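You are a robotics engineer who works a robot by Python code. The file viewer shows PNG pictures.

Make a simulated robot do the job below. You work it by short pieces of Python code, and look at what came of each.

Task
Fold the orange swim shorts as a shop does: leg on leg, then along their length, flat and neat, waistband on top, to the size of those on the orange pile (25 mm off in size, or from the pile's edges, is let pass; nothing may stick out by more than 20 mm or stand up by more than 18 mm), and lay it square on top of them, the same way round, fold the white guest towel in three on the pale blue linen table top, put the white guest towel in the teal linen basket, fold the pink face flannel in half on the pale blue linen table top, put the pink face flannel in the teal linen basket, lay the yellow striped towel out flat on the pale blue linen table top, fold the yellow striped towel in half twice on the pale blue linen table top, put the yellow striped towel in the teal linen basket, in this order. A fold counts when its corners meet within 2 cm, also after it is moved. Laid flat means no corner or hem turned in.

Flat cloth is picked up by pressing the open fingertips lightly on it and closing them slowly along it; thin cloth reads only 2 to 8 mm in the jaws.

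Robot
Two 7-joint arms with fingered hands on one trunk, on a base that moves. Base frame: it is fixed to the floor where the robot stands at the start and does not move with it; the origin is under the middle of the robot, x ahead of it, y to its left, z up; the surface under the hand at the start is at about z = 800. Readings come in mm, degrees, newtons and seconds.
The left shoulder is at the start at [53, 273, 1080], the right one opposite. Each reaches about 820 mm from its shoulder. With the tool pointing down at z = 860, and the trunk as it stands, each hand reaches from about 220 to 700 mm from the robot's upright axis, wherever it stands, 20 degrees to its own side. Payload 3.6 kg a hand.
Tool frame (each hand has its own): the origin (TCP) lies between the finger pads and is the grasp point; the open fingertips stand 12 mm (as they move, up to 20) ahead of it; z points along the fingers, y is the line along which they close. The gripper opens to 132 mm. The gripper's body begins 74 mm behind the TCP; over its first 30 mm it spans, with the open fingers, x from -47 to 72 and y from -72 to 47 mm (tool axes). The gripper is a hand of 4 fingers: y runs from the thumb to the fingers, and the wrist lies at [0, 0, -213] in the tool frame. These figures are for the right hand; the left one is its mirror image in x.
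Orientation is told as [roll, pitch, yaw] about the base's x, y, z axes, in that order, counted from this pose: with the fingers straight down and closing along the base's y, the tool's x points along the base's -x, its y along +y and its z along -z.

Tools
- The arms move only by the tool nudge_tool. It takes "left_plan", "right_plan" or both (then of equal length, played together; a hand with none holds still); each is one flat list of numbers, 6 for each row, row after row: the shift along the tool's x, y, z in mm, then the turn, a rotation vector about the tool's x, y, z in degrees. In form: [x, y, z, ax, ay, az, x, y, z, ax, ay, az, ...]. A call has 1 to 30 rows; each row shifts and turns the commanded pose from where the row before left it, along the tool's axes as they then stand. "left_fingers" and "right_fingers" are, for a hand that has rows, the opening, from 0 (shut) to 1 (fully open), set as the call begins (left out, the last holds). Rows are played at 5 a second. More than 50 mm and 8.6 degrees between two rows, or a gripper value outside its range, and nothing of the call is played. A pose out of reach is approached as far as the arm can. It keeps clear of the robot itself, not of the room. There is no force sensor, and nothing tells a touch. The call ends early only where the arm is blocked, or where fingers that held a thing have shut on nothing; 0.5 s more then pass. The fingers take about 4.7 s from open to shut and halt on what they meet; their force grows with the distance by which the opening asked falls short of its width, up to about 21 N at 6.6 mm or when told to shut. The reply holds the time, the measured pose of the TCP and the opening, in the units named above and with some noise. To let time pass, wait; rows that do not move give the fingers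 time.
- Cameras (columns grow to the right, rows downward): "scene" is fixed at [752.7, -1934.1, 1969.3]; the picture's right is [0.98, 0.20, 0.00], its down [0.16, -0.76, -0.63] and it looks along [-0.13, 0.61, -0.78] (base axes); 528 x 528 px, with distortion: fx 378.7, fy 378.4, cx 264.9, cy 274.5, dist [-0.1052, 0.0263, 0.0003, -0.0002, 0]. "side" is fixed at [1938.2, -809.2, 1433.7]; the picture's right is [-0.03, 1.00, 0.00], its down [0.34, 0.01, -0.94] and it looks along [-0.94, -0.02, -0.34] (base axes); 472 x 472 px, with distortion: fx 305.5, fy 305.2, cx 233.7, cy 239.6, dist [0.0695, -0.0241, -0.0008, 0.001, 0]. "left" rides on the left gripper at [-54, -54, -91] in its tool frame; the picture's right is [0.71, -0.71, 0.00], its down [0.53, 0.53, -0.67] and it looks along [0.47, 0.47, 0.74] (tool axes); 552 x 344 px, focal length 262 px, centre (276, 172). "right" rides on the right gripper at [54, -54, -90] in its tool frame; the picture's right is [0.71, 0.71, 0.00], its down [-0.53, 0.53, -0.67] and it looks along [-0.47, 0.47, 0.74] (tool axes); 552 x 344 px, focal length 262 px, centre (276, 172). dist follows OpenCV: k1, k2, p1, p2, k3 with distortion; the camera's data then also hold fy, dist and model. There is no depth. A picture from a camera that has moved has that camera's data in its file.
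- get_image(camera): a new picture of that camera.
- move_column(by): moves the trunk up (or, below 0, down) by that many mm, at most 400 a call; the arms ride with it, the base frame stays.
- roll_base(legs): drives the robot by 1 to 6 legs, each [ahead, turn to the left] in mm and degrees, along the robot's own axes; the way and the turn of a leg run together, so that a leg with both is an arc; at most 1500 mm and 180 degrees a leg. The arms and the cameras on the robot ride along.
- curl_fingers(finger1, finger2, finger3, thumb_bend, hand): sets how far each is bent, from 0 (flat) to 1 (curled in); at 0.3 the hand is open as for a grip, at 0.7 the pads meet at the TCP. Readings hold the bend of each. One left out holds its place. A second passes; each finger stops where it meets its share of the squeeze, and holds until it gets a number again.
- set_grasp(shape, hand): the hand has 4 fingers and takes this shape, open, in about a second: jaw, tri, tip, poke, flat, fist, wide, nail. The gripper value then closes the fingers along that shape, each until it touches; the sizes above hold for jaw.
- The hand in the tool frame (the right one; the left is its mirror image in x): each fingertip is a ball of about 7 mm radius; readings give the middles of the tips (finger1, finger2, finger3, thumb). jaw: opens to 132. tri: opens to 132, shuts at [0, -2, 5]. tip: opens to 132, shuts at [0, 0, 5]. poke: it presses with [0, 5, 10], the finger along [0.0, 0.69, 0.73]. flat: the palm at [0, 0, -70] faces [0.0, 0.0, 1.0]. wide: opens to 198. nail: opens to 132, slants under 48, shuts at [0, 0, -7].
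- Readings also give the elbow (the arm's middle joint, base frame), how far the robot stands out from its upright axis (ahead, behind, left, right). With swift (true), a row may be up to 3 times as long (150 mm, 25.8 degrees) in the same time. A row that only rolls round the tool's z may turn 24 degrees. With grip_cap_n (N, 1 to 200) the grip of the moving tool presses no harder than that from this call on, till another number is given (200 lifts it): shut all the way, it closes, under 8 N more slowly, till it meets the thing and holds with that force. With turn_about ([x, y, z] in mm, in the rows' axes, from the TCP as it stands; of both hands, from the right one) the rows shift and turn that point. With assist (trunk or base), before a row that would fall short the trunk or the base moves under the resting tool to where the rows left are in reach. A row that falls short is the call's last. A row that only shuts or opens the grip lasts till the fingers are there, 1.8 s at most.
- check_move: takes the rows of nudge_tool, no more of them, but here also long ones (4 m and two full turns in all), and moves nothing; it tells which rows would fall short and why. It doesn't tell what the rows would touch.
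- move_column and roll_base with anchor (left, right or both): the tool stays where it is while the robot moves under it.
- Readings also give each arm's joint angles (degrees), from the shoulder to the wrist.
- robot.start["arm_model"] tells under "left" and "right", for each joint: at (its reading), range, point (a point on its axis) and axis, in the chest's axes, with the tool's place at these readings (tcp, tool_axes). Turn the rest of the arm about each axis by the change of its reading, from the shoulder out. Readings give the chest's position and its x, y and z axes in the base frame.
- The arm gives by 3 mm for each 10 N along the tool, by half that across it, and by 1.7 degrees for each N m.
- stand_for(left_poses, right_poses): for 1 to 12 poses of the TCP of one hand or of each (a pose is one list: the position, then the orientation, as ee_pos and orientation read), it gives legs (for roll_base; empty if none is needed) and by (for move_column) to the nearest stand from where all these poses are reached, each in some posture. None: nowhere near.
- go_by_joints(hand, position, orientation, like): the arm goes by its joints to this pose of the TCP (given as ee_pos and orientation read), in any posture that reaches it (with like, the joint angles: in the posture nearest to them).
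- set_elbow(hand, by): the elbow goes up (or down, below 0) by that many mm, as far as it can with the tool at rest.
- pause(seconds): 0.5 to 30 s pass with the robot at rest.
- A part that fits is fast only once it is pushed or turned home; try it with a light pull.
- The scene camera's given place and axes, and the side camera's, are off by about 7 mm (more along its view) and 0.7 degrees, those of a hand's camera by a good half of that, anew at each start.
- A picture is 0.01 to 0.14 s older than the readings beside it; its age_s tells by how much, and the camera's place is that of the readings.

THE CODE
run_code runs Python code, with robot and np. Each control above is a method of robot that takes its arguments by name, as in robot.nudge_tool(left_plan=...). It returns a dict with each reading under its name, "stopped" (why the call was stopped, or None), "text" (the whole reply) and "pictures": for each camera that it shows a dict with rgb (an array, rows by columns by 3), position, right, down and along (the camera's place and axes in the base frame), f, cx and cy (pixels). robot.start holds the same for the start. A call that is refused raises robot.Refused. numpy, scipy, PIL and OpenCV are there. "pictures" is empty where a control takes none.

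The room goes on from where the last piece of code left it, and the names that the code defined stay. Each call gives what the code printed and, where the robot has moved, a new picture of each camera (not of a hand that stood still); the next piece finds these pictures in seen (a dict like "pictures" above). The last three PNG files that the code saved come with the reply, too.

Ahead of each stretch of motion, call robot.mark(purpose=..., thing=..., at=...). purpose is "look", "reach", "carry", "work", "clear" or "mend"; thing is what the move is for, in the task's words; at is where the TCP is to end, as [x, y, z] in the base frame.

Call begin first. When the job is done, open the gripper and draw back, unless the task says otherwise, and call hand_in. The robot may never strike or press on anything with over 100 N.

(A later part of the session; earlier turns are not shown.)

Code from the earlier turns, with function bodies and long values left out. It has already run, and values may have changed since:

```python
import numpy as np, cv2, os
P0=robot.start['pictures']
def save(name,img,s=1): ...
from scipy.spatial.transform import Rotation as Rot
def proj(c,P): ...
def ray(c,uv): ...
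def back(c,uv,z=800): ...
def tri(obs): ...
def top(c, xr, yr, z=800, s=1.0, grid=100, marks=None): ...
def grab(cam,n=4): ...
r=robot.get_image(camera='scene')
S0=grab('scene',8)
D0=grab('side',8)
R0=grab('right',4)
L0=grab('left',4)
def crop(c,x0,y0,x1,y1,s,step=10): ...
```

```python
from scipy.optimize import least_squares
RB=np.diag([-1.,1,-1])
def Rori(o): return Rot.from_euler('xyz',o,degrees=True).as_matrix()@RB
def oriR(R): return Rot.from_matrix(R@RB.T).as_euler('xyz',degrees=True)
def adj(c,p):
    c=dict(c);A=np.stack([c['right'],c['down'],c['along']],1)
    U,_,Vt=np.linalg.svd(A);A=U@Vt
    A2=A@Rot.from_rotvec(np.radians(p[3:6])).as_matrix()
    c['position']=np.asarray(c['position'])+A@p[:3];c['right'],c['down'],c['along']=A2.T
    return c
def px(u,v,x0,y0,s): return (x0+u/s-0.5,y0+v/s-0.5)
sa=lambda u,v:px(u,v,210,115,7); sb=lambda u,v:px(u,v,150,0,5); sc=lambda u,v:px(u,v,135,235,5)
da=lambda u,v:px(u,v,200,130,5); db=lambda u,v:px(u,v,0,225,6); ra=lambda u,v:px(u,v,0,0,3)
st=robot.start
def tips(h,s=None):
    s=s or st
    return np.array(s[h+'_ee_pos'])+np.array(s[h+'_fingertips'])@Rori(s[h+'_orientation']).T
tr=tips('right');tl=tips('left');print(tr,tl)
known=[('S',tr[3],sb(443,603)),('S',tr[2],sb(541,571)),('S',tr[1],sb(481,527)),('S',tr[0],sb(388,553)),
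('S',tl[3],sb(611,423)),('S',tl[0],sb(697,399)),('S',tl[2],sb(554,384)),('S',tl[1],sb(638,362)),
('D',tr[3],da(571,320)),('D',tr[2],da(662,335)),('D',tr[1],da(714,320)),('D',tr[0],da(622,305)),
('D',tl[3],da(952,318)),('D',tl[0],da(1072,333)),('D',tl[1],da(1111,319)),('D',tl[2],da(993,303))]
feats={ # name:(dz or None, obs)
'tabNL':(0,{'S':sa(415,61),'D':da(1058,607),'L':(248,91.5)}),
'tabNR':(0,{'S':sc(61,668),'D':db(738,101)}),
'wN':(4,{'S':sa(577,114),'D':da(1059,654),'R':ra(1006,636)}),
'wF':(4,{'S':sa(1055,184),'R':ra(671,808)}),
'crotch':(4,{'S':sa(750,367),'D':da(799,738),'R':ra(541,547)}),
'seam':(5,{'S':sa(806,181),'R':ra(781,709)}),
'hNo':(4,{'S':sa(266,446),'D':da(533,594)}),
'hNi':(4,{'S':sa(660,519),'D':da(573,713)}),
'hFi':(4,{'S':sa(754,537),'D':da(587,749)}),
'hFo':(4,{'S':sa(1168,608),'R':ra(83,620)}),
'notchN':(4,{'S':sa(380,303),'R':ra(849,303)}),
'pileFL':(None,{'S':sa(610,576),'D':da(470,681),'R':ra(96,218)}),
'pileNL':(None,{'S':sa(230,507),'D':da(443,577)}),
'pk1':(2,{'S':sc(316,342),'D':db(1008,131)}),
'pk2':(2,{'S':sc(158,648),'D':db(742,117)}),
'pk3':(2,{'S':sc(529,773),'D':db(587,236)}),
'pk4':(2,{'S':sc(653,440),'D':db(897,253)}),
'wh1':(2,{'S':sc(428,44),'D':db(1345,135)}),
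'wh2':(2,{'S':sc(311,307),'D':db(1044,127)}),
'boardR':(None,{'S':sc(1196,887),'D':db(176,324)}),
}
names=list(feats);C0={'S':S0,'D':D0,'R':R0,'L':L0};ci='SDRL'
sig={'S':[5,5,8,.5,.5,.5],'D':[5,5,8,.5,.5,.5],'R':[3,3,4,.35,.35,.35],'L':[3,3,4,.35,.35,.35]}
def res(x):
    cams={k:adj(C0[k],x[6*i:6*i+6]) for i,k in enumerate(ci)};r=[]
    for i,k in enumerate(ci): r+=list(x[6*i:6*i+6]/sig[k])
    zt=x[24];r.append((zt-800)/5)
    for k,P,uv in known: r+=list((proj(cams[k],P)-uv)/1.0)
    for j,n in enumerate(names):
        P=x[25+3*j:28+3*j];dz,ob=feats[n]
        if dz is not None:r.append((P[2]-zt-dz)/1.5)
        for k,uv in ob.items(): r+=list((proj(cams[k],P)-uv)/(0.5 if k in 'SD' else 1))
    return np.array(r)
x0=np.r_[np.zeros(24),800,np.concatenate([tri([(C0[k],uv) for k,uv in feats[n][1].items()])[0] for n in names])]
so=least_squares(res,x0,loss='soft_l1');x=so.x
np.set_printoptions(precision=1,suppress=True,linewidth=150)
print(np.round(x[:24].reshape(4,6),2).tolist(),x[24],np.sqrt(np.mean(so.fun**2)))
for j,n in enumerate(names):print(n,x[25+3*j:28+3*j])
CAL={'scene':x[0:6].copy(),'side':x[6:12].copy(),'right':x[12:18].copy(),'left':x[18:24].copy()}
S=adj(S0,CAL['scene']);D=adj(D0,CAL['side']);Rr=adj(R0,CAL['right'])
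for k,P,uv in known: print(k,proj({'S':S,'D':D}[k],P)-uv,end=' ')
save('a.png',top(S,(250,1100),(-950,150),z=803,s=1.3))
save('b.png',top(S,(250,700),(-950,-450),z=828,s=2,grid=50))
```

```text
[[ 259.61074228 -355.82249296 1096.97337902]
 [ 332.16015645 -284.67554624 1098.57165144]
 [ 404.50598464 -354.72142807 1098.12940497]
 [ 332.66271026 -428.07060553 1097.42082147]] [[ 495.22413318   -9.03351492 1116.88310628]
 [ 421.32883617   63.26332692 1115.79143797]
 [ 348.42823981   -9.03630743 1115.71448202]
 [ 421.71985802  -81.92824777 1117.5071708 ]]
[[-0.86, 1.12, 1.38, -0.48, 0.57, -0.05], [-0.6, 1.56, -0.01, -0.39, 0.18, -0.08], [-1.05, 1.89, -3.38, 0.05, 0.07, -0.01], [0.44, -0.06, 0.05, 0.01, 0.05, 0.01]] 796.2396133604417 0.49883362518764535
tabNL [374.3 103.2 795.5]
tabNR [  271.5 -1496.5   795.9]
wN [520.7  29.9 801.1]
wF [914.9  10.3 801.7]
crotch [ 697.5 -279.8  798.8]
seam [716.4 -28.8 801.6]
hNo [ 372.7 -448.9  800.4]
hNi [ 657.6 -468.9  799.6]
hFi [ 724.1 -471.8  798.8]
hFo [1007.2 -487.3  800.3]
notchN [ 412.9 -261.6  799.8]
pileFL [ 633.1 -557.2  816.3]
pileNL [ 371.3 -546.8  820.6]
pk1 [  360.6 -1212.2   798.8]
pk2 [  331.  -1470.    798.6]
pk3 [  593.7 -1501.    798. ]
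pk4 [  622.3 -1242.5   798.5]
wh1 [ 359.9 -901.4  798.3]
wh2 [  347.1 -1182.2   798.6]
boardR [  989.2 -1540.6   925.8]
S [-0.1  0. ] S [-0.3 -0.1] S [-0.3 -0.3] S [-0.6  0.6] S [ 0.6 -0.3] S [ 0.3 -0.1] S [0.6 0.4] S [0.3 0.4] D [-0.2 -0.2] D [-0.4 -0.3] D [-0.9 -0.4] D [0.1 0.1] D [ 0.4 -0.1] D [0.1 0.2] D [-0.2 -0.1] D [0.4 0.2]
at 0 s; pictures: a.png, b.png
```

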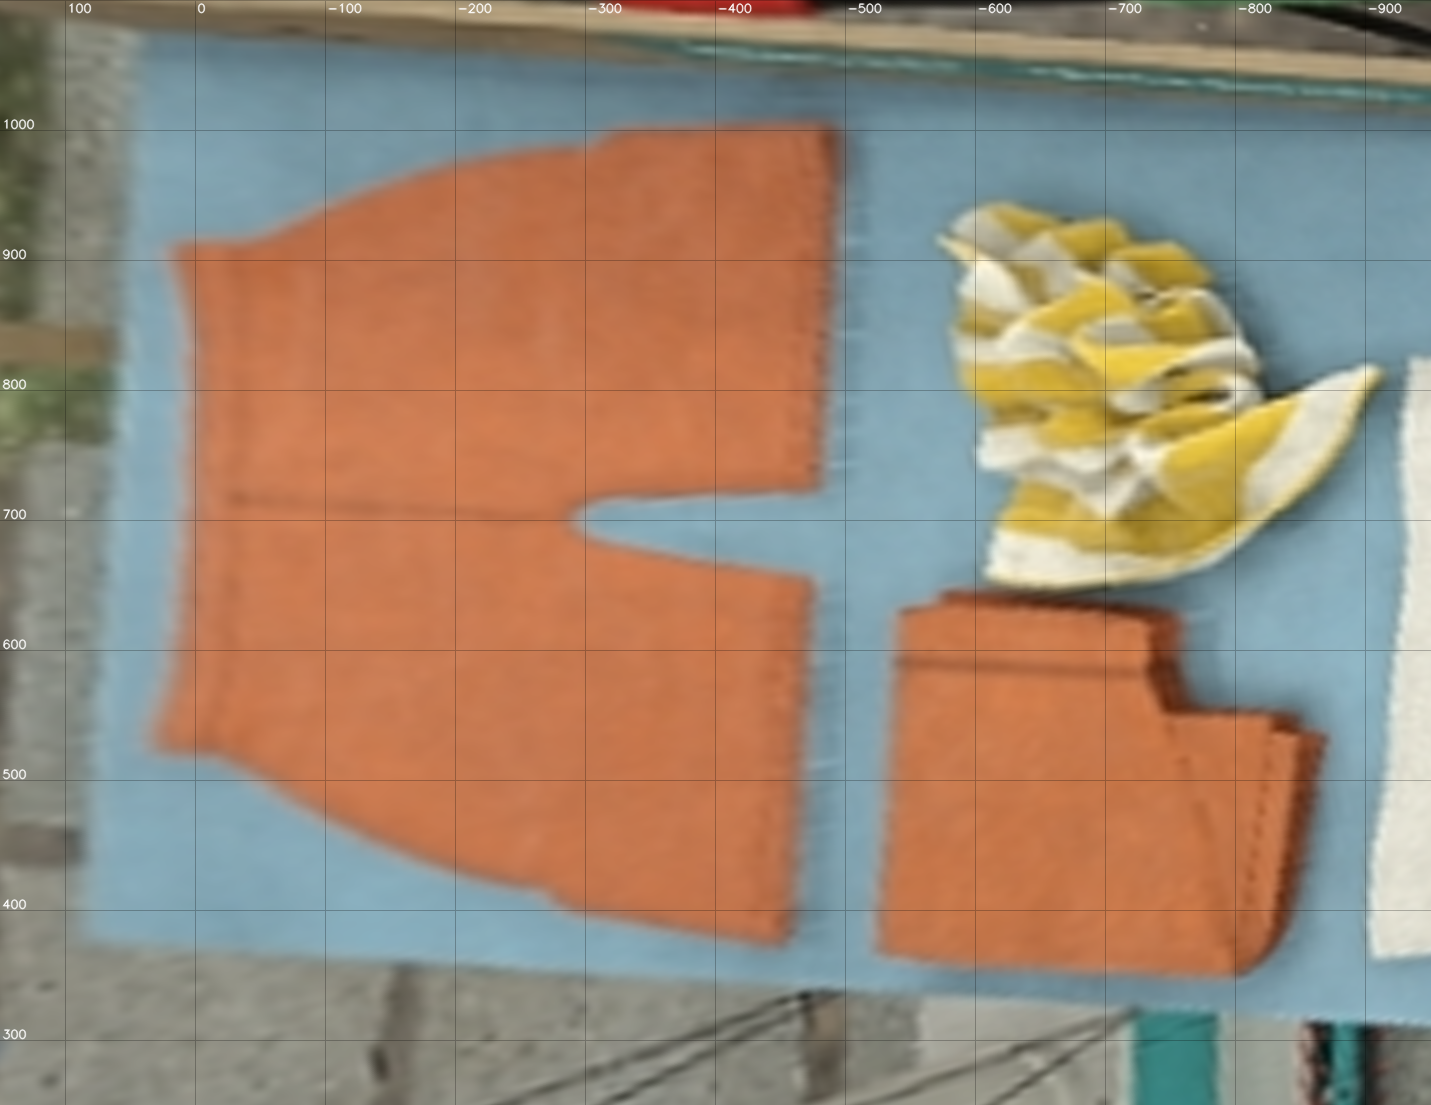

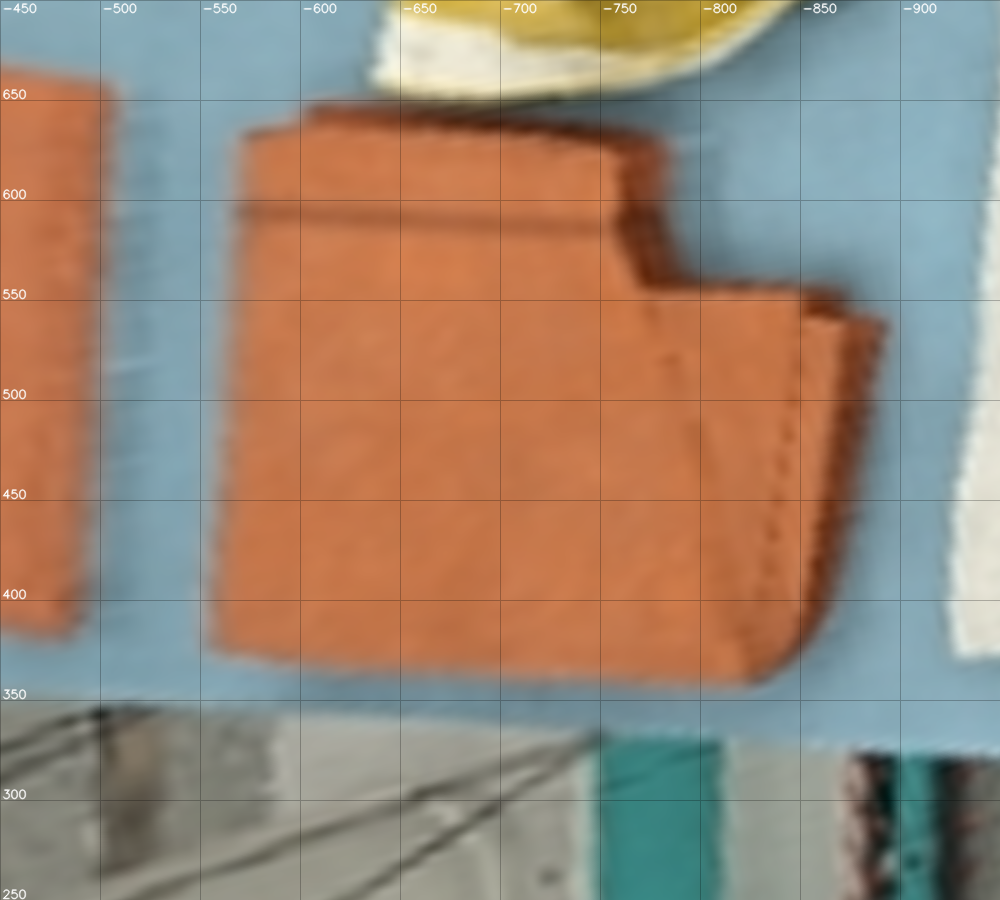

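```python
for pitch in (0,-20,-35,-50):
    for xl,xr in ((895,975),):
        try:
            r=robot.stand_for(left_poses=[[xl,-10,805,0,pitch,0]],right_poses=[[xr,-460,805,0,pitch,0]])
            print(pitch,r if not isinstance(r,dict) else {k:v for k,v in r.items() if k!='pictures'})
        except Exception as e: print(pitch,e)
print(Rori([0,-35,0]))
for x in (600,700,750,800,850):
    r=robot.stand_for(right_poses=[[x,-273,805,0,0,0]]);print(x,r['text'])
# rods, base
print('base front top corner',back(R0,[ra(1150,168)],250))
print('rod foot', back(S,[sb(365,1062),sb(445,895)],250), back(S,[sb(365,1062),sb(445,895)],300))
print('chest bottom',tri([(S,sb(325,680)),(D,da(712,492))]), 'chest cam',tri([(S,sb(380,520)),(D,da(871,405))]))
print('leg foot',back(D,[da(922,1238)],0), back(Rr,[ra(1000,178)],0))
save('a.png',crop(L0,200,0,552,344,3,20))
save('b.png',crop(D0,0,300,472,472,3,20))
```

```text
0 {'stopped': None, 'text': 'legs: None\nby: None', 'legs': None, 'by': None}
-20 {'stopped': None, 'text': 'legs: None\nby: None', 'legs': None, 'by': None}
-35 {'stopped': None, 'text': 'legs: None\nby: None', 'legs': None, 'by': None}
-50 {'stopped': None, 'text': 'legs: [[0.0, -45.0], [318.2, 0.0], [0.0, 45.0]]\nby: 0.0', 'legs': [[0.0, -45.0], [318.2, 0.0], [0.0, 45.0]], 'by': 0.0}
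[[-0.8  0.   0.6]
 [ 0.   1.   0. ]
 [-0.6  0.  -0.8]]
600 legs: [[75.0, 0.0]]
by: 0.0
700 legs: [[75.0, 0.0], [0.0, 30.0]]
by: 0.0
750 legs: [[0.0, -45.0], [106.1, 0.0], [0.0, 75.0]]
by: -100.0
800 legs: [[0.0, -45.0], [212.1, 0.0], [0.0, 75.0]]
by: 0.0
850 legs: [[0.0, -45.0], [318.2, 0.0], [0.0, 75.0]]
by: 0.0
base front top corner [234.7  71.3 250. ]
rod foot [[ 114.  -138.   250. ]
 [ 131.1  233.1  250. ]] [[ 132.6 -190.3  300. ]
 [ 149.2  170.   300. ]]
chest bottom (array([ 128.9, -185.5,  845.6]), [4.9, 4.9]) chest cam (array([154.9, -28.5, 958.6]), [0.1, 0.1])
leg foot [441.7  61.7   0. ] [385.4  56.1   0. ]
at 0 s; pictures: scene, side, a.png, b.png
```

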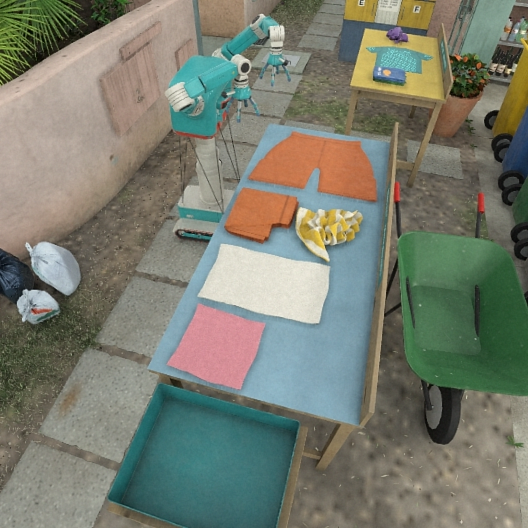

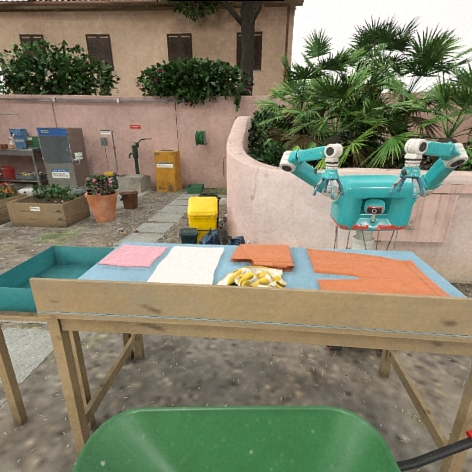

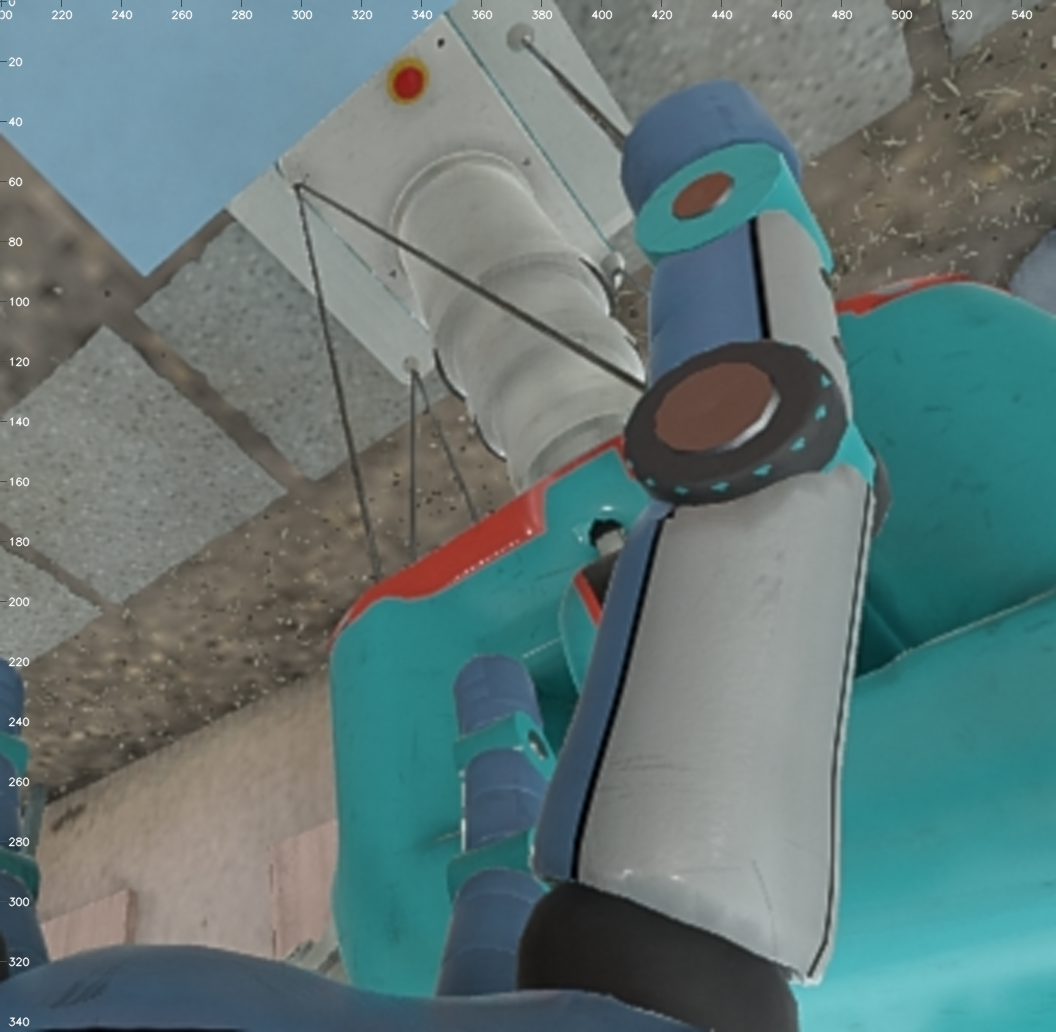

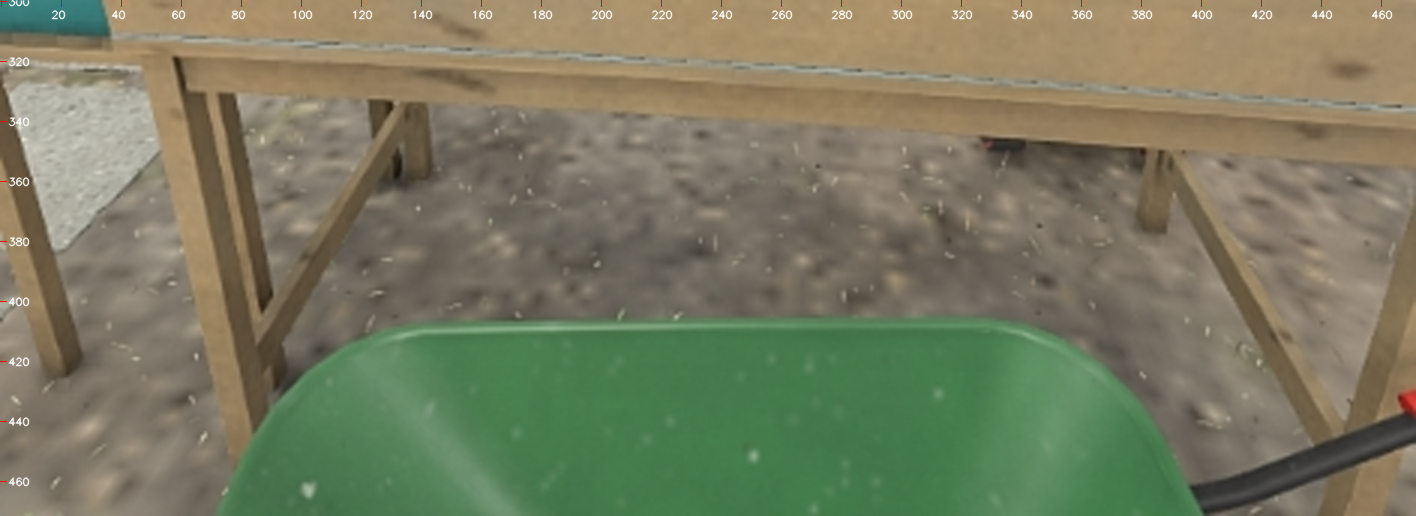

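```python
def rowto(p0,R0_,p1,R1):
    return list(R0_.T@(np.asarray(p1,float)-p0))+list(np.degrees(Rot.from_matrix(R0_.T@R1).as_rotvec()))
p0=np.array(st['right_ee_pos']);Rc=Rori(st['right_orientation'])
for z in (805,650,500,1100):
  for x in (640,660,700,740,800):
    r=robot.check_move(right_plan=rowto(p0,Rc,[x,-273,z],Rori([0,0,0])))
    print(z,x,r['text'].replace('\n',' | '))
```

```text
0.0 degrees; no clear posture reaches the last pose from here; it does with the base 100.0 mm ahead and 0.0 to the left; it does with the tool turned by [0.0, -30.0, 0.0] degrees about the base axes; with assist the robot looks for a place from which the rows are in reach) | right fingertips at the last pose, as now bent (base frame): [[628.0, -273.0, 800.0], [700.0, -201.0, 800.0], [772.0, -273.0, 800.0], [700.0, -346.0, 800.0]]
805 740 right hand would fall short: row 1 (row 1: the arm is stretched; short by 98.0 mm and 0.0 degrees; no clear posture reaches the last pose from here; it does with the base 100.0 mm ahead and 0.0 to the left and the trunk moved by -150.0; with assist the robot looks for a place from which the rows are in reach) | right fingertips at the last pose, as now bent (base frame): [[668.0, -273.0, 800.0], [740.0, -201.0, 800.0], [812.0, -273.0, 800.0], [740.0, -346.0, 800.0]]
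805 800 right hand would fall short: row 1 (row 1: the arm is stretched; short by 167.0 mm and 0.0 degrees; no clear posture reaches the last pose from here; it does with the base 200.0 mm ahead and 0.0 to the left; with assist the robot looks for a place from which the rows are in reach) | right fingertips at the last pose, as now bent (base frame): [[728.0, -273.0, 800.0], [800.0, -201.0, 800.0], [872.0, -273.0, 800.0], [800.0, -346.0, 800.0]]
650 640 right hand would fall short: row 1 (row 1: the arm is stretched; short by 16.0 mm and 0.0 degrees; the last pose is in reach with the trunk moved by -150.0 mm; with assist the robot looks for a place from which the rows are in reach) | right fingertips at the last pose, as now bent (base frame): [[568.0, -273.0, 645.0], [640.0, -201.0, 645.0], [712.0, -273.0, 645.0], [640.0, -346.0, 645.0]]
650 660 right hand would fall short: row 1 (row 1: the arm is stretched; short by 40.0 mm and 0.0 degrees; the last pose is in reach with the trunk moved by -200.0 mm; with assist the robot looks for a place from which the rows are in reach) | right fingertips at the last pose, as now bent (base frame): [[588.0, -273.0, 645.0], [660.0, -201.0, 645.0], [732.0, -273.0, 645.0], [660.0, -346.0, 645.0]]
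650 700 right hand would fall short: row 1 (row 1: the arm is stretched; short by 87.0 mm and 0.0 degrees; the last pose is in reach with the trunk moved by -200.0 mm; with assist the robot looks for a place from which the rows are in reach) | right fingertips at the last pose, as now bent (base frame): [[628.0, -273.0, 645.0], [700.0, -201.0, 645.0], [772.0, -273.0, 645.0], [700.0, -346.0, 645.0]]
650 740 right hand would fall short: row 1 (row 1: the arm is stretched; short by 132.0 mm and 0.0 degrees; no clear posture reaches the last pose from here; it does with the base 100.0 mm ahead and 0.0 to the left and the trunk moved by -150.0; with assist the robot looks for a place from which the rows are in reach) | right fingertips at the last pose, as now bent (base frame): [[668.0, -273.0, 645.0], [740.0, -201.0, 645.0], [812.0, -273.0, 645.0], [740.0, -346.0, 645.0]]
650 800 right hand would fall short: row 1 (row 1: the arm is stretched; short by 200.0 mm and 0.0 degrees; no clear posture reaches the last pose from here; it does with the base 200.0 mm ahead and 0.0 to the left and the trunk moved by -150.0; with assist the robot looks for a place from which the rows are in reach) | right fingertips at the last pose, as now bent (base frame): [[728.0, -273.0, 645.0], [800.0, -201.0, 645.0], [872.0, -273.0, 645.0], [800.0, -346.0, 645.0]]
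500 640 right hand would fall short: row 1 (row 1: the arm is stretched; short by 92.0 mm and 0.0 degrees; the last pose is in reach with the trunk moved by -200.0 mm; with assist the robot looks for a place from which the rows are in reach) | right fingertips at the last pose, as now bent (base frame): [[568.0, -273.0, 495.0], [640.0, -201.0, 495.0], [712.0, -273.0, 495.0], [640.0, -346.0, 495.0]]
500 660 right hand would fall short: row 1 (row 1: the arm is stretched; short by 113.0 mm and 0.0 degrees; the last pose is in reach with the trunk moved by -250.0 mm; with assist the robot looks for a place from which the rows are in reach) | right fingertips at the last pose, as now bent (base frame): [[588.0, -273.0, 495.0], [660.0, -201.0, 495.0], [732.0, -273.0, 495.0], [660.0, -346.0, 495.0]]
500 700 right hand would fall short: row 1 (row 1: the arm is stretched; short by 155.0 mm and 0.0 degrees; the last pose is in reach with the trunk moved by -250.0 mm; with assist the robot looks for a place from which the rows are in reach) | right fingertips at the last pose, as now bent (base frame): [[628.0, -273.0, 495.0], [700.0, -201.0, 495.0], [772.0, -273.0, 495.0], [700.0, -346.0, 495.0]]
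500 740 right hand would fall short: row 1 (row 1: the arm is stretched; short by 197.0 mm and 0.0 degrees; no clear posture reaches the last pose from here; it does with the base 100.0 mm ahead and 0.0 to the left and the trunk moved by -300.0; with assist the robot looks for a place from which the rows are in reach) | right fingertips at the last pose, as now bent (base frame): [[668.0, -273.0, 495.0], [740.0, -201.0, 495.0], [812.0, -273.0, 495.0], [740.0, -346.0, 495.0]]
500 800 right hand would fall short: row 1 (row 1: the arm is stretched; short by 259.0 mm and 0.0 degrees; no clear posture reaches the last pose from here; it does with the base 200.0 mm ahead and 0.0 to the left and the trunk moved by -150.0; with assist the robot looks for a place from which the rows are in reach) | right fingertips at the last pose, as now bent (base frame): [[728.0, -273.0, 495.0], [800.0, -201.0, 495.0], [872.0, -273.0, 495.0], [800.0, -346.0, 495.0]]
1100 640 right hand would fall short: row 1 (row 1: the arm is stretched; short by 30.0 mm and 0.0 degrees; the last pose is in reach with the trunk moved by 150.0 mm; with assist the robot looks for a place from which the rows are in reach) | right fingertips at the last pose, as now bent (base frame): [[567.0, -273.0, 1095.0], [639.0, -201.0, 1095.0], [711.0, -273.0, 1095.0], [639.0, -346.0, 1095.0]]
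1100 660 right hand would fall short: row 1 (row 1: the arm is stretched; short by 50.0 mm and 0.0 degrees; no clear posture reaches the last pose from here; it does with the base 100.0 mm ahead and 0.0 to the left; it does with the tool turned by [0.0, -30.0, 0.0] degrees about the base axes; with assist the robot looks for a place from which the rows are in reach) | right fingertips at the last pose, as now bent (base frame): [[587.0, -273.0, 1095.0], [659.0, -201.0, 1095.0], [731.0, -273.0, 1095.0], [659.0, -346.0, 1095.0]]
1100 700 right hand would fall short: row 1 (row 1: the arm is stretched; short by 92.0 mm and 0.0 degrees; no clear posture reaches the last pose from here; it does with the base 200.0 mm ahead and 0.0 to the left; with assist the robot looks for a place from which the rows are in reach) | right fingertips at the last pose, as now bent (base frame): [[627.0, -273.0, 1095.0], [699.0, -201.0, 1095.0], [771.0, -273.0, 1095.0], [699.0, -346.0, 1095.0]]
1100 740 right hand would fall short: row 1 (row 1: the arm is stretched; short by 132.0 mm and 0.0 degrees; no clear posture reaches the last pose from here; it does with the base 200.0 mm ahead and 0.0 to the left; with assist the robot looks for a place from which the rows are in reach) | right fingertips at the last pose, as now bent (base frame): [[667.0, -273.0, 1095.0], [739.0, -201.0, 1095.0], [811.0, -273.0, 1095.0], [739.0, -346.0, 1095.0]]
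1100 800 right hand would fall short: row 1 (row 1: the arm is stretched; short by 193.0 mm and 0.0 degrees; no clear posture reaches the last pose from here; it does with the base 300.0 mm ahead and 0.0 to the left; with assist the robot looks for a place from which the rows are in reach) | right fingertips at the last pose, as now bent (base frame): [[727.0, -273.0, 1095.0], [799.0, -201.0, 1095.0], [871.0, -273.0, 1095.0], [799.0, -346.0, 1095.0]]
at 0 s; pictures: scene, side
```

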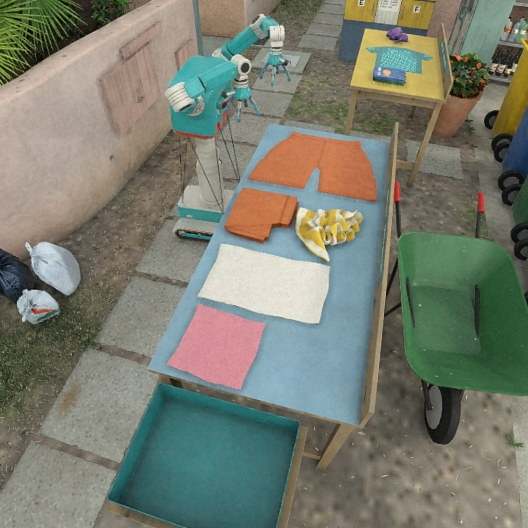

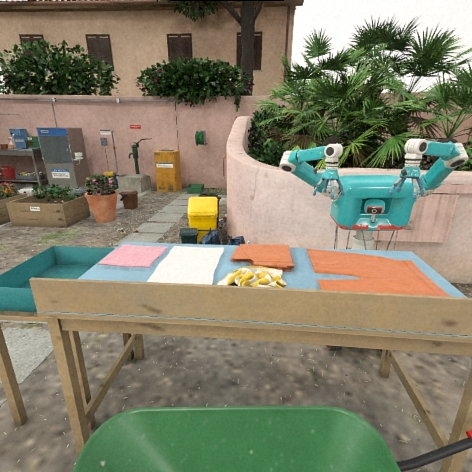

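```python
print('track front',back(D,[(327,349),(341,349.5)],0),back(D,[(327,347),(341,347)],30))
print('track rear/right',back(S,[sb(128,1185),sb(300,1205)],0),back(S,[sb(115,1150)],70))
print('leg',back(D,[da(897,1238),da(945,1240)],0))
print('basket rim',tri([(S,(159,382.3)),(D,db(0,0))]) if 0 else '')
save('a.png',crop(S0,90,370,330,528,5))
ST=dict(robot.start)
CMD={h:[np.array(ST[h+'_ee_pos']),Rori(ST[h+'_orientation'])] for h in('left','right')}
LOG=[]
def upd(r):
    for k,v in r.items():
        if k not in('pictures','text'):ST[k]=v
    LOG.append({k:v for k,v in r.items() if k!='pictures'})
    if r.get('stopped'):print('STOPPED:',r['stopped'])
    return r
def meas(h):return np.array(ST[h+'_ee_pos']),Rori(ST[h+'_orientation'])
def resync(hs=('left','right')):
    for h in hs:CMD[h]=list(meas(h))
def show():
    for h in('left','right'):
        print(h,ST[h+'_ee_pos'],ST[h+'_orientation'],'err',meas(h)[0]-CMD[h][0],'w',ST[h+'_gripper_width'],'q',ST[h+'_joint angles'],'elb',ST[h+'_elbow'])
    print('t',ST['t'],'base',ST['robot x, y, heading'],'chest',ST['chest position'],ST['trunk travel left (down, up)'])
def Rw(yaw,tilt=0,az=0):
    # upright hand turned by yaw, then fingers tilted by tilt toward azimuth az
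    ax=np.array([np.sin(np.radians(az)),-np.cos(np.radians(az)),0])
    return Rot.from_rotvec(ax*np.radians(tilt)).as_matrix()@Rori([0,0,yaw])
def rows_of(h,poses):
    p,R=CMD[h];out=[]
    for p1,R1 in poses:
        out+=rowto(p,R,p1,R1);p,R=np.asarray(p1,float),R1
    return [float(v) for v in out]
from scipy.interpolate import PchipInterpolator,CubicSpline
from scipy.spatial.transform import Slerp
def ease(n,e=0.25):
    t=(np.arange(n)+0.5)/n;v=np.minimum(1,np.minimum(t,1-t)/e+0.25) if e>0 else np.ones(n)
    return np.cumsum(v)/v.sum()
def path(h,wps,n,e=0.25,ts=None,start=None):
    # wps: list of (pos,R); smooth curve from the commanded pose
    s0=start or CMD[h]
    P=np.array([s0[0]]+[np.asarray(w[0],float) for w in wps]);Rs=[s0[1]]
    for w in wps:Rs.append(Rs[-1] if w[1] is None else w[1])
    if ts is None:
        d=np.linalg.norm(np.diff(P,axis=0),axis=1)
        a=np.array([np.degrees(Rot.from_matrix(Rs[i].T@Rs[i+1]).magnitude()) for i in range(len(wps))])
        ts=np.cumsum(np.maximum(np.maximum(d,a*5),1e-3))
    ts=np.r_[0,ts]/ts[-1]
    f=PchipInterpolator(ts,P);sl=Slerp(ts,Rot.from_matrix(np.array(Rs)))
    u=np.clip(ease(n,e),0,1)
    return [(f(t),sl(t).as_matrix()) for t in u]
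def maxstep(h,poses):
    r=np.array(rows_of(h,poses)).reshape(-1,6)
    return round(np.linalg.norm(r[:,:3],axis=1).max(),1),round(np.linalg.norm(r[:,3:],axis=1).max(),1)
def check(L=None,R=None):
    kw={}
    for h,ps in(('left',L),('right',R)):
        if ps is not None:
            k=max(1,-(-len(ps)//30));ps2=ps[::-1][::k][::-1]
            kw[h+'_plan']=rows_of(h,ps2);print(h,'n',len(ps),'max step',maxstep(h,ps))
    t=robot.check_move(**kw)['text'];print(t.split('fingertips at')[0] if 'short' not in t else t);return 'short' not in t
PIC={}
def cal(name,c):return adj(c,CAL[name])
def play(L=None,R=None,lf=None,rf=None,**kw):
    n=len(L if L is not None else R)
    for i in range(0,n,30):
        a=dict(kw)
        for h,ps,f in(('left',L,lf),('right',R,rf)):
            if ps is not None:
                a[h+'_plan']=rows_of(h,ps[i:i+30])
                if f is not None and i==0:a[h+'_fingers']=float(f)
        r=upd(robot.nudge_tool(**a))
        for h,ps in(('left',L),('right',R)):
            if ps is not None:CMD[h]=[np.asarray(ps[i:i+30][-1][0],float),ps[i:i+30][-1][1]]
        for k,c in r['pictures'].items():PIC[k]=cal(k,c)
        if r.get('stopped'):
            print(r['text']);resync();raise RuntimeError('stopped')
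    return r
def G(cam,n=4):return cal(cam,grab(cam,n))
def roll(legs,**kw):
    r=upd(robot.roll_base(legs=legs,**kw));resync();return r
def shoulders(b):
    c,s=np.cos(np.radians(b[2])),np.sin(np.radians(b[2]))
    return np.array([b[0]+53*c-273*s,b[1]+53*s+273*c]),np.array([b[0]+53*c+273*s,b[1]+53*s-273*c])
```

```text
track front [[ 210.7 -212.5    0. ]
 [ 211.4 -119.5    0. ]] [[ 227.3 -219.8   30. ]
 [ 223.  -126.4   30. ]]
track rear/right [[-245.2 -197.9    0. ]
 [  10.9 -185.8    0. ]] [-251.8 -198.    70. ]
leg [[443.2  31.9   0. ]
 [443.4  87.6   0. ]]
basket rim
at 0 s; pictures: a.png
```

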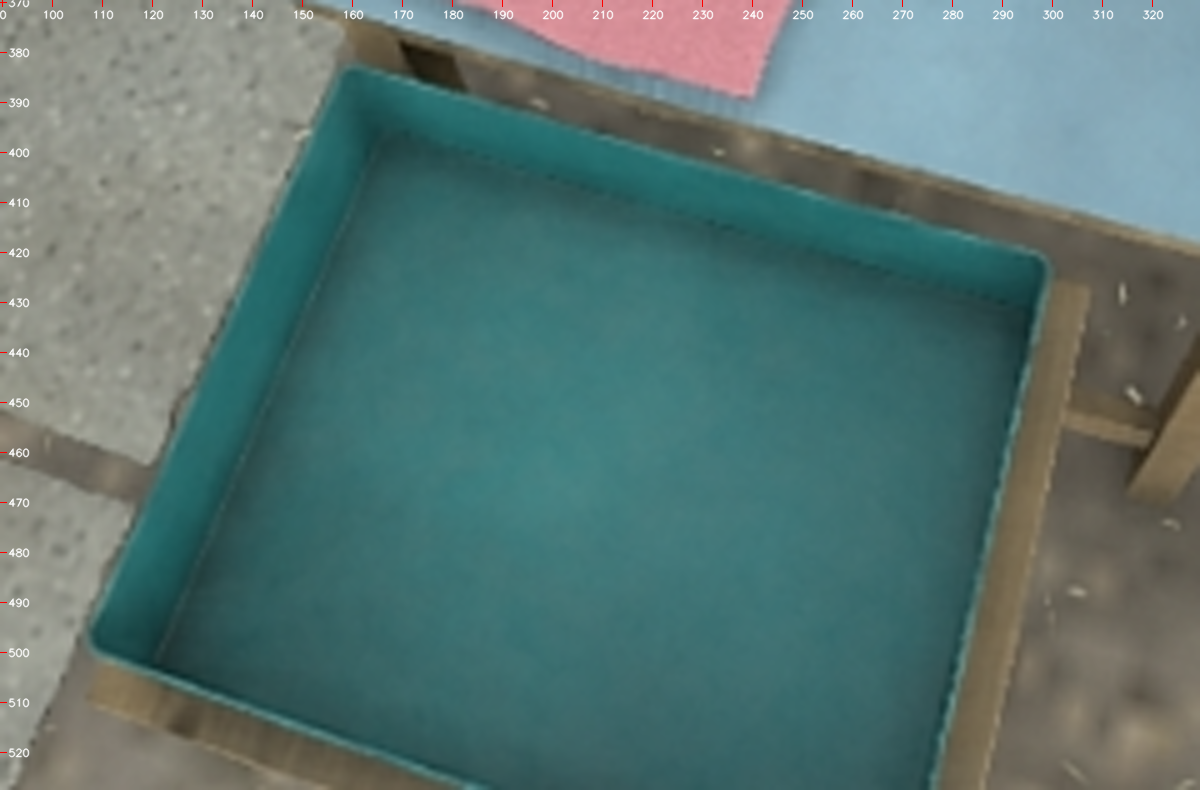

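```python
robot.mark(purpose='reach',thing='orange swim shorts',at=[410,-428,810])
r=roll([[0,77],[-221,0],[0,-82]])
print(r['text'])
```

```text
t: 8.9
left_ee_pos: [370.1, -278.8, 1120.9]
left_orientation: [-0.3, -0.1, -5.7]
left_gripper_width: 131.9
left_shape: jaw
left_bend: [0.3, 0.3, 0.3, 0.3]
left_fingertips: [[-73.4, 0.2, 4.8], [0.5, 72.5, 5.0], [73.4, 0.2, 5.2], [0.1, -72.7, 4.3]]
left_joint angles: [133.2, 29.8, -86.5, 69.7, -49.7, 96.5, -21.9]
left_elbow: [268.0, -10.9, 1276.8]
right_ee_pos: [248.1, -614.7, 1102.6]
right_orientation: [0.4, 0.0, -5.6]
right_gripper_width: 132.0
right_shape: jaw
right_bend: [0.3, 0.3, 0.3, 0.3]
right_fingertips: [[72.6, 0.0, 5.9], [-0.2, 70.9, 4.8], [-72.3, 0.6, 5.0], [-0.2, -72.5, 5.2]]
right_joint angles: [151.2, 95.0, -115.1, 114.6, 127.4, -101.0, -45.4]
right_elbow: [14.9, -772.9, 1238.1]
trunk travel left (down, up): [-326.0, 350.0]
robot x, y, heading: [-49.9, -227.8, -5.5]
stands out: [500.0, 260.0, 340.0, 610.0]
chest position: [-31.7, -230.4, 1053.9]
chest axes: [[0.9923, -0.0955, -0.0789], [0.0958, 0.9954, 0.0002], [0.0786, -0.0077, 0.9969]]
at 9 s; pictures: scene, right, left, side
```

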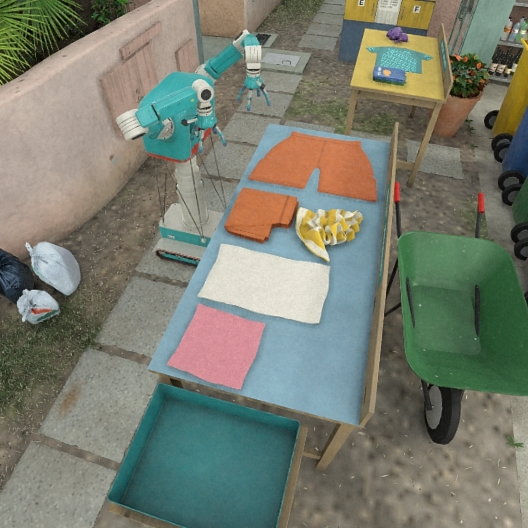

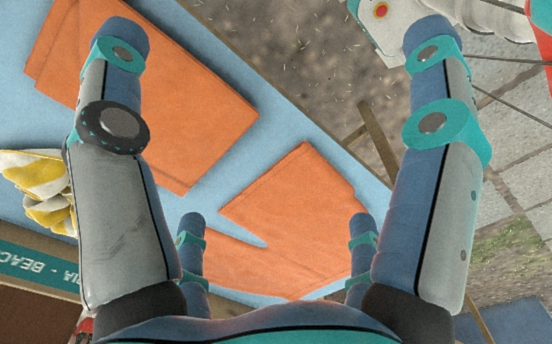

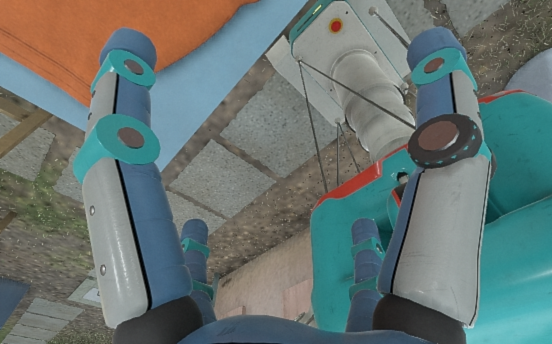

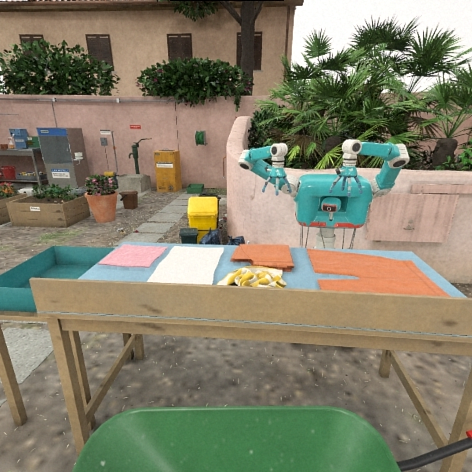

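```python
R1=G('right');L1=G('left');S1=G('scene',6)
save('a.png',top(R1,(300,750),(-950,-400),z=820,s=2,grid=50))
save('b.png',crop(R1,0,0,380,260,3,20))
pts=[(520.7,29.9),(372.7,-448.9),(657.6,-468.9),(412.9,-261.6),(697.5,-279.8),(724.1,-471.8)]
save('c.png',np.hstack([top(R1,(300,800),(-550,120),z=800,s=1,marks=pts),top(L1,(300,800),(-550,120),z=800,s=1,marks=pts)]))
```

```text
at 9 s; pictures: a.png, b.png, c.png
```

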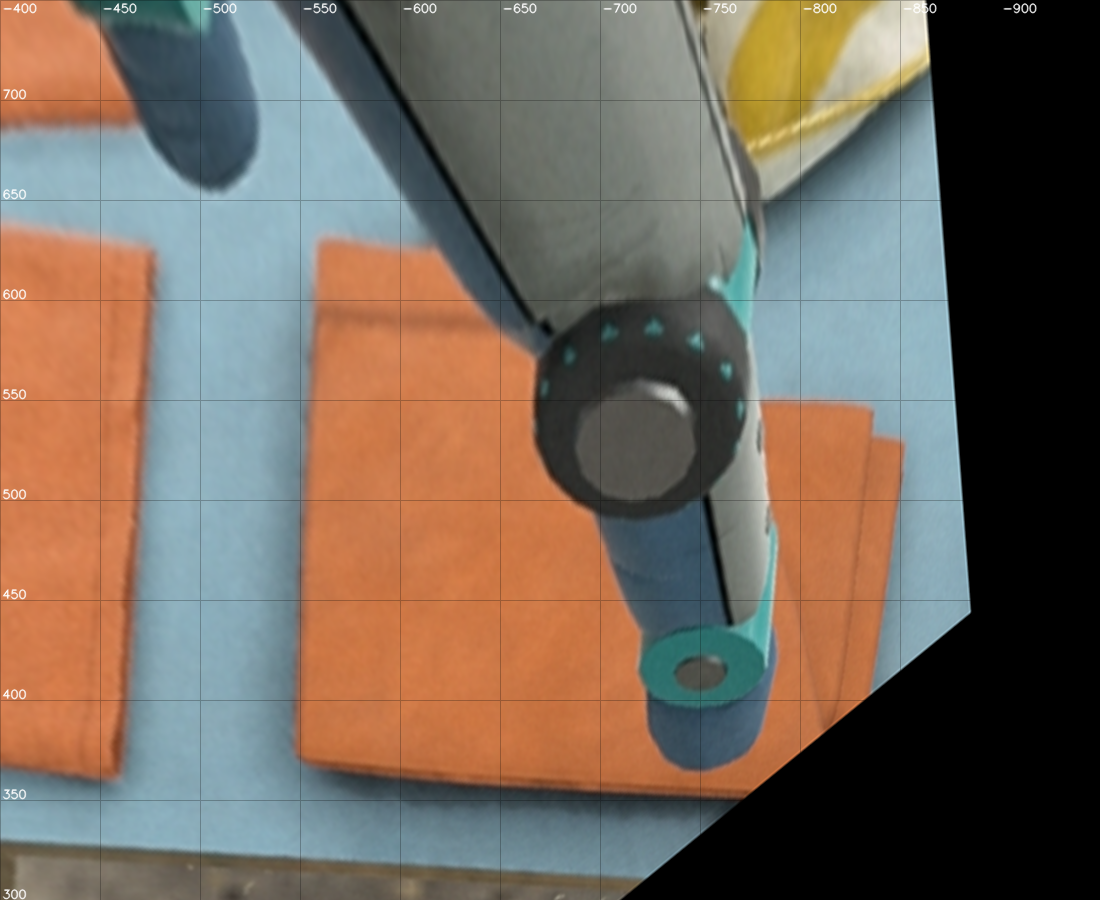

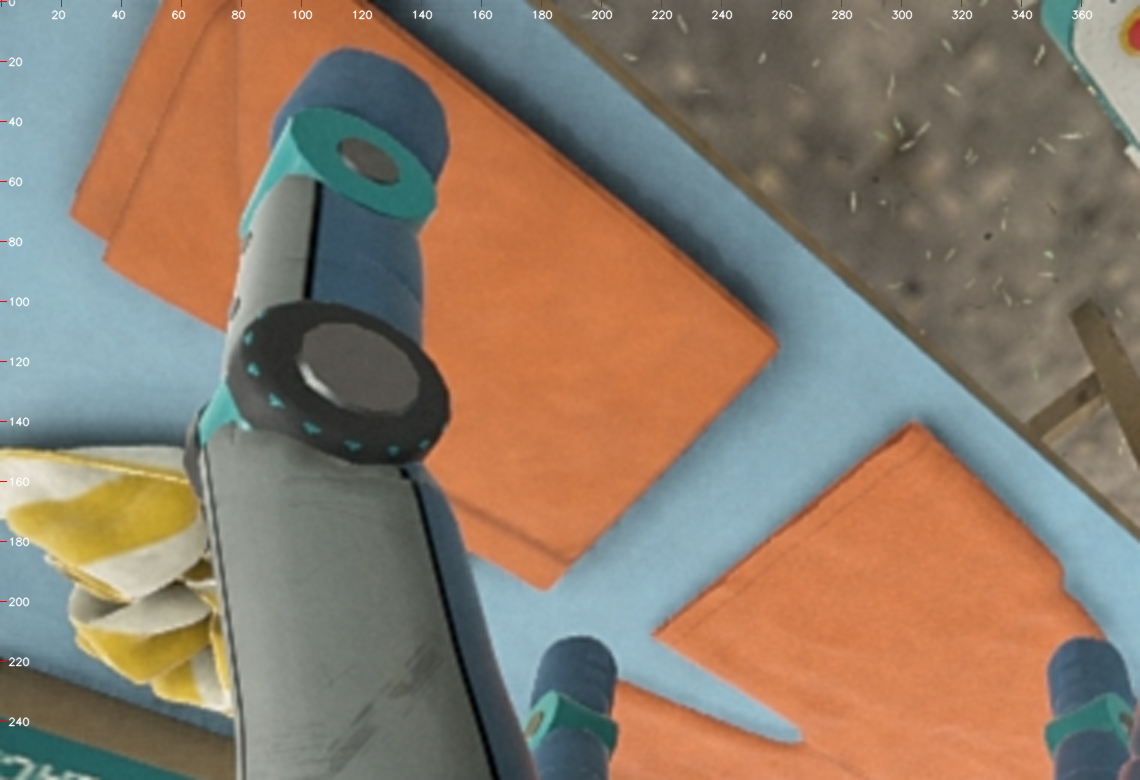

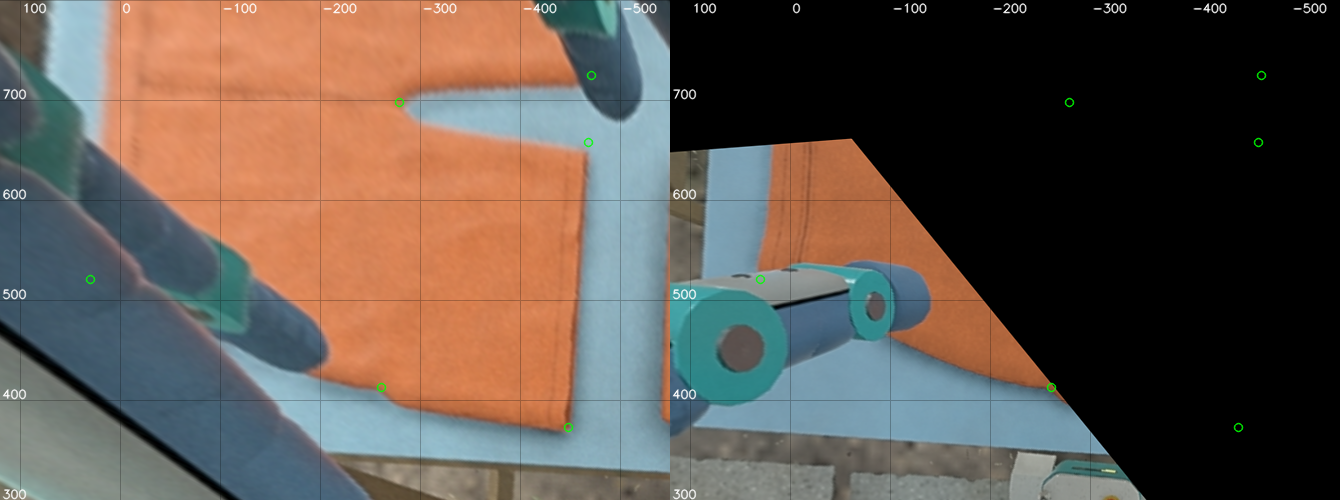

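```python
TH=-3.5
ex=np.array([np.cos(np.radians(TH)),np.sin(np.radians(TH)),0]);ey=np.array([-ex[1],ex[0],0]);ez=np.array([0,0,1.])
wN=np.array([520.,30,0]);hN=np.array([371.,-448,0])
gL=wN+ex*41-ey*22; gR=hN+ex*43+ey*24
RL=Rw(TH+90);RR=Rw(TH-90)
pl=path('left',[(gL+ez*960+[-25,-50,0],Rw(TH+75)),(gL+ez*865,RL)],20)
pr=path('right',[(gR+ez*960+[-25,-30,0],Rw(TH-75)),(gR+ez*865,RR)],20)
ok=check(pl,pr)
# whole later path of the pull
check(pl[3::4]+[(gL+ez*812,RL),(gL+ez*900-ex*200,RL)],pr[3::4]+[(gR+ez*812,RR),(gR+ez*930-ex*200,RR)])
if ok:
    robot.mark(purpose='reach',thing='orange swim shorts',at=list(gR+ez*812))
    for h in('left','right'):
        r=upd(robot.set_grasp(shape='tip',hand=h));print(r[h+'_fingertips'],r[h+'_bend'])
    r=play(pl,pr,lf=0.4,rf=0.4);show()
    for h in('left','right'):print(r[h+'_fingertips'],r[h+'_bend'])
```

```text
left n 20 max step (np.float64(27.8), np.float64(5.8))
right n 20 max step (np.float64(26.3), np.float64(5.4))
every row is in reach
left 
left n 7 max step (np.float64(218.5), np.float64(23.1))
right n 7 max step (np.float64(232.2), np.float64(21.7))
every row is in reach
left 
[[-94.2, 0.1, -6.9], [0.5, 72.5, 5.0], [94.1, -0.2, -7.0], [0.1, -72.7, 4.3]] [0.09, 0.3, 0.08, 0.25]
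[[92.9, -0.1, -7.0], [-0.2, 70.9, 4.8], [-93.5, -0.4, -7.1], [-0.2, -72.5, 5.2]] [0.09, 0.3, 0.08, 0.27]
left [558.1, 5.6, 865.4] [0.0, 0.2, 86.2] err [-1.5  0.1  0.4] w 52.9 q [106.2, 52.2, -112.3, 70.5, -60.1, 69.8, 31.1] elb [316.0, 144.0, 1160.0]
right [414.7, -426.5, 864.9] [-0.2, 0.0, -93.5] err [-0.7  0.2 -0.1] w 53.0 q [124.4, 41.8, -126.0, 96.8, 127.8, -52.8, 51.6] elb [236.9, -590.2, 1234.9]
t 15.9 base [-49.9, -227.8, -5.5] chest [-32.2, -230.1, 1054.6] [-326.0, 350.0]
[[-94.4, -0.3, -7.8], [-0.2, 32.4, 4.7], [91.9, 0.2, -6.1], [0.2, -32.4, 5.0]] [0.07, 0.54, 0.09, 0.54]
[[95.0, -0.5, -8.2], [-0.2, 33.1, 5.0], [-95.8, 0.5, -10.2], [-0.7, -33.5, 4.3]] [0.06, 0.54, 0.06, 0.53]
at 16 s; pictures: scene, right, left, side
```

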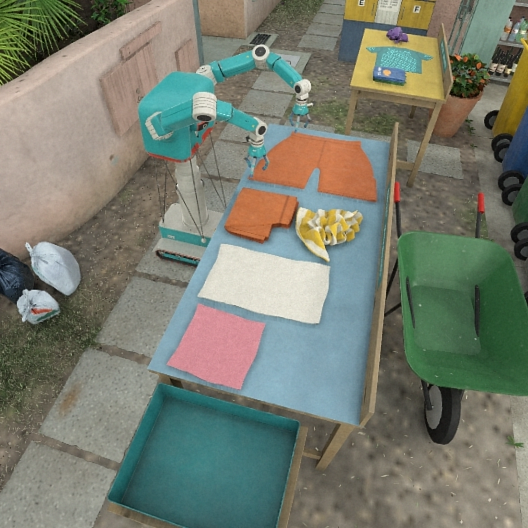

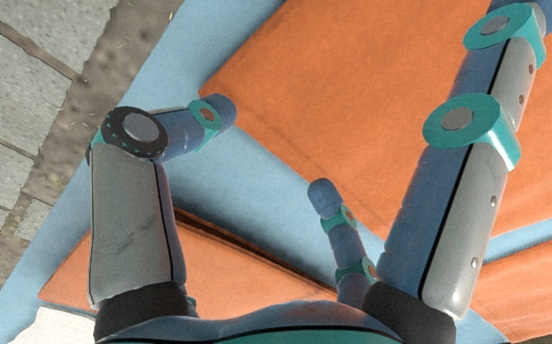

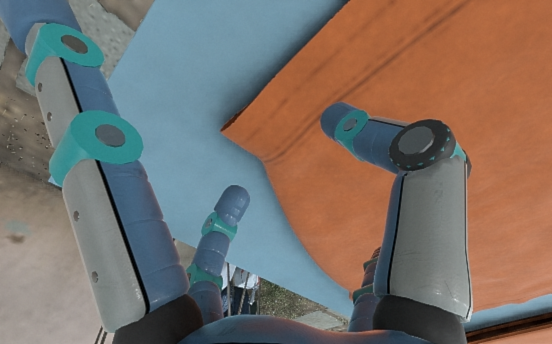

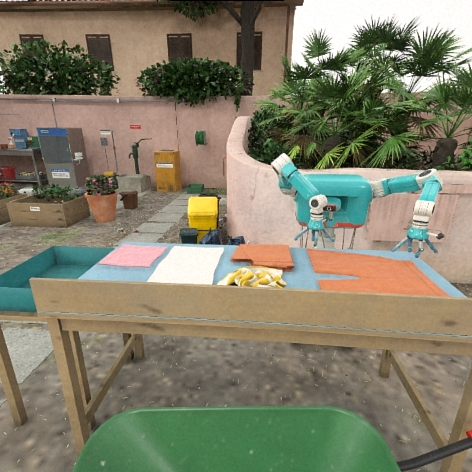

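```python
R2=G('right');L2=G('left')
a=top(R2,(320,520),(-580,-340),z=800,s=3,grid=20,marks=[tips('right',ST)[1],tips('right',ST)[3]])
b=top(L2,(460,660),(-130,110),z=800,s=3,grid=20,marks=[tips('left',ST)[1],tips('left',ST)[3]])
save('a.png',np.hstack([b,a]))
save('b.png',crop(R2,0,0,552,344,2,20));save('c.png',crop(L2,0,0,552,344,2,20))
```

```text
at 16 s; pictures: a.png, b.png, c.png
```

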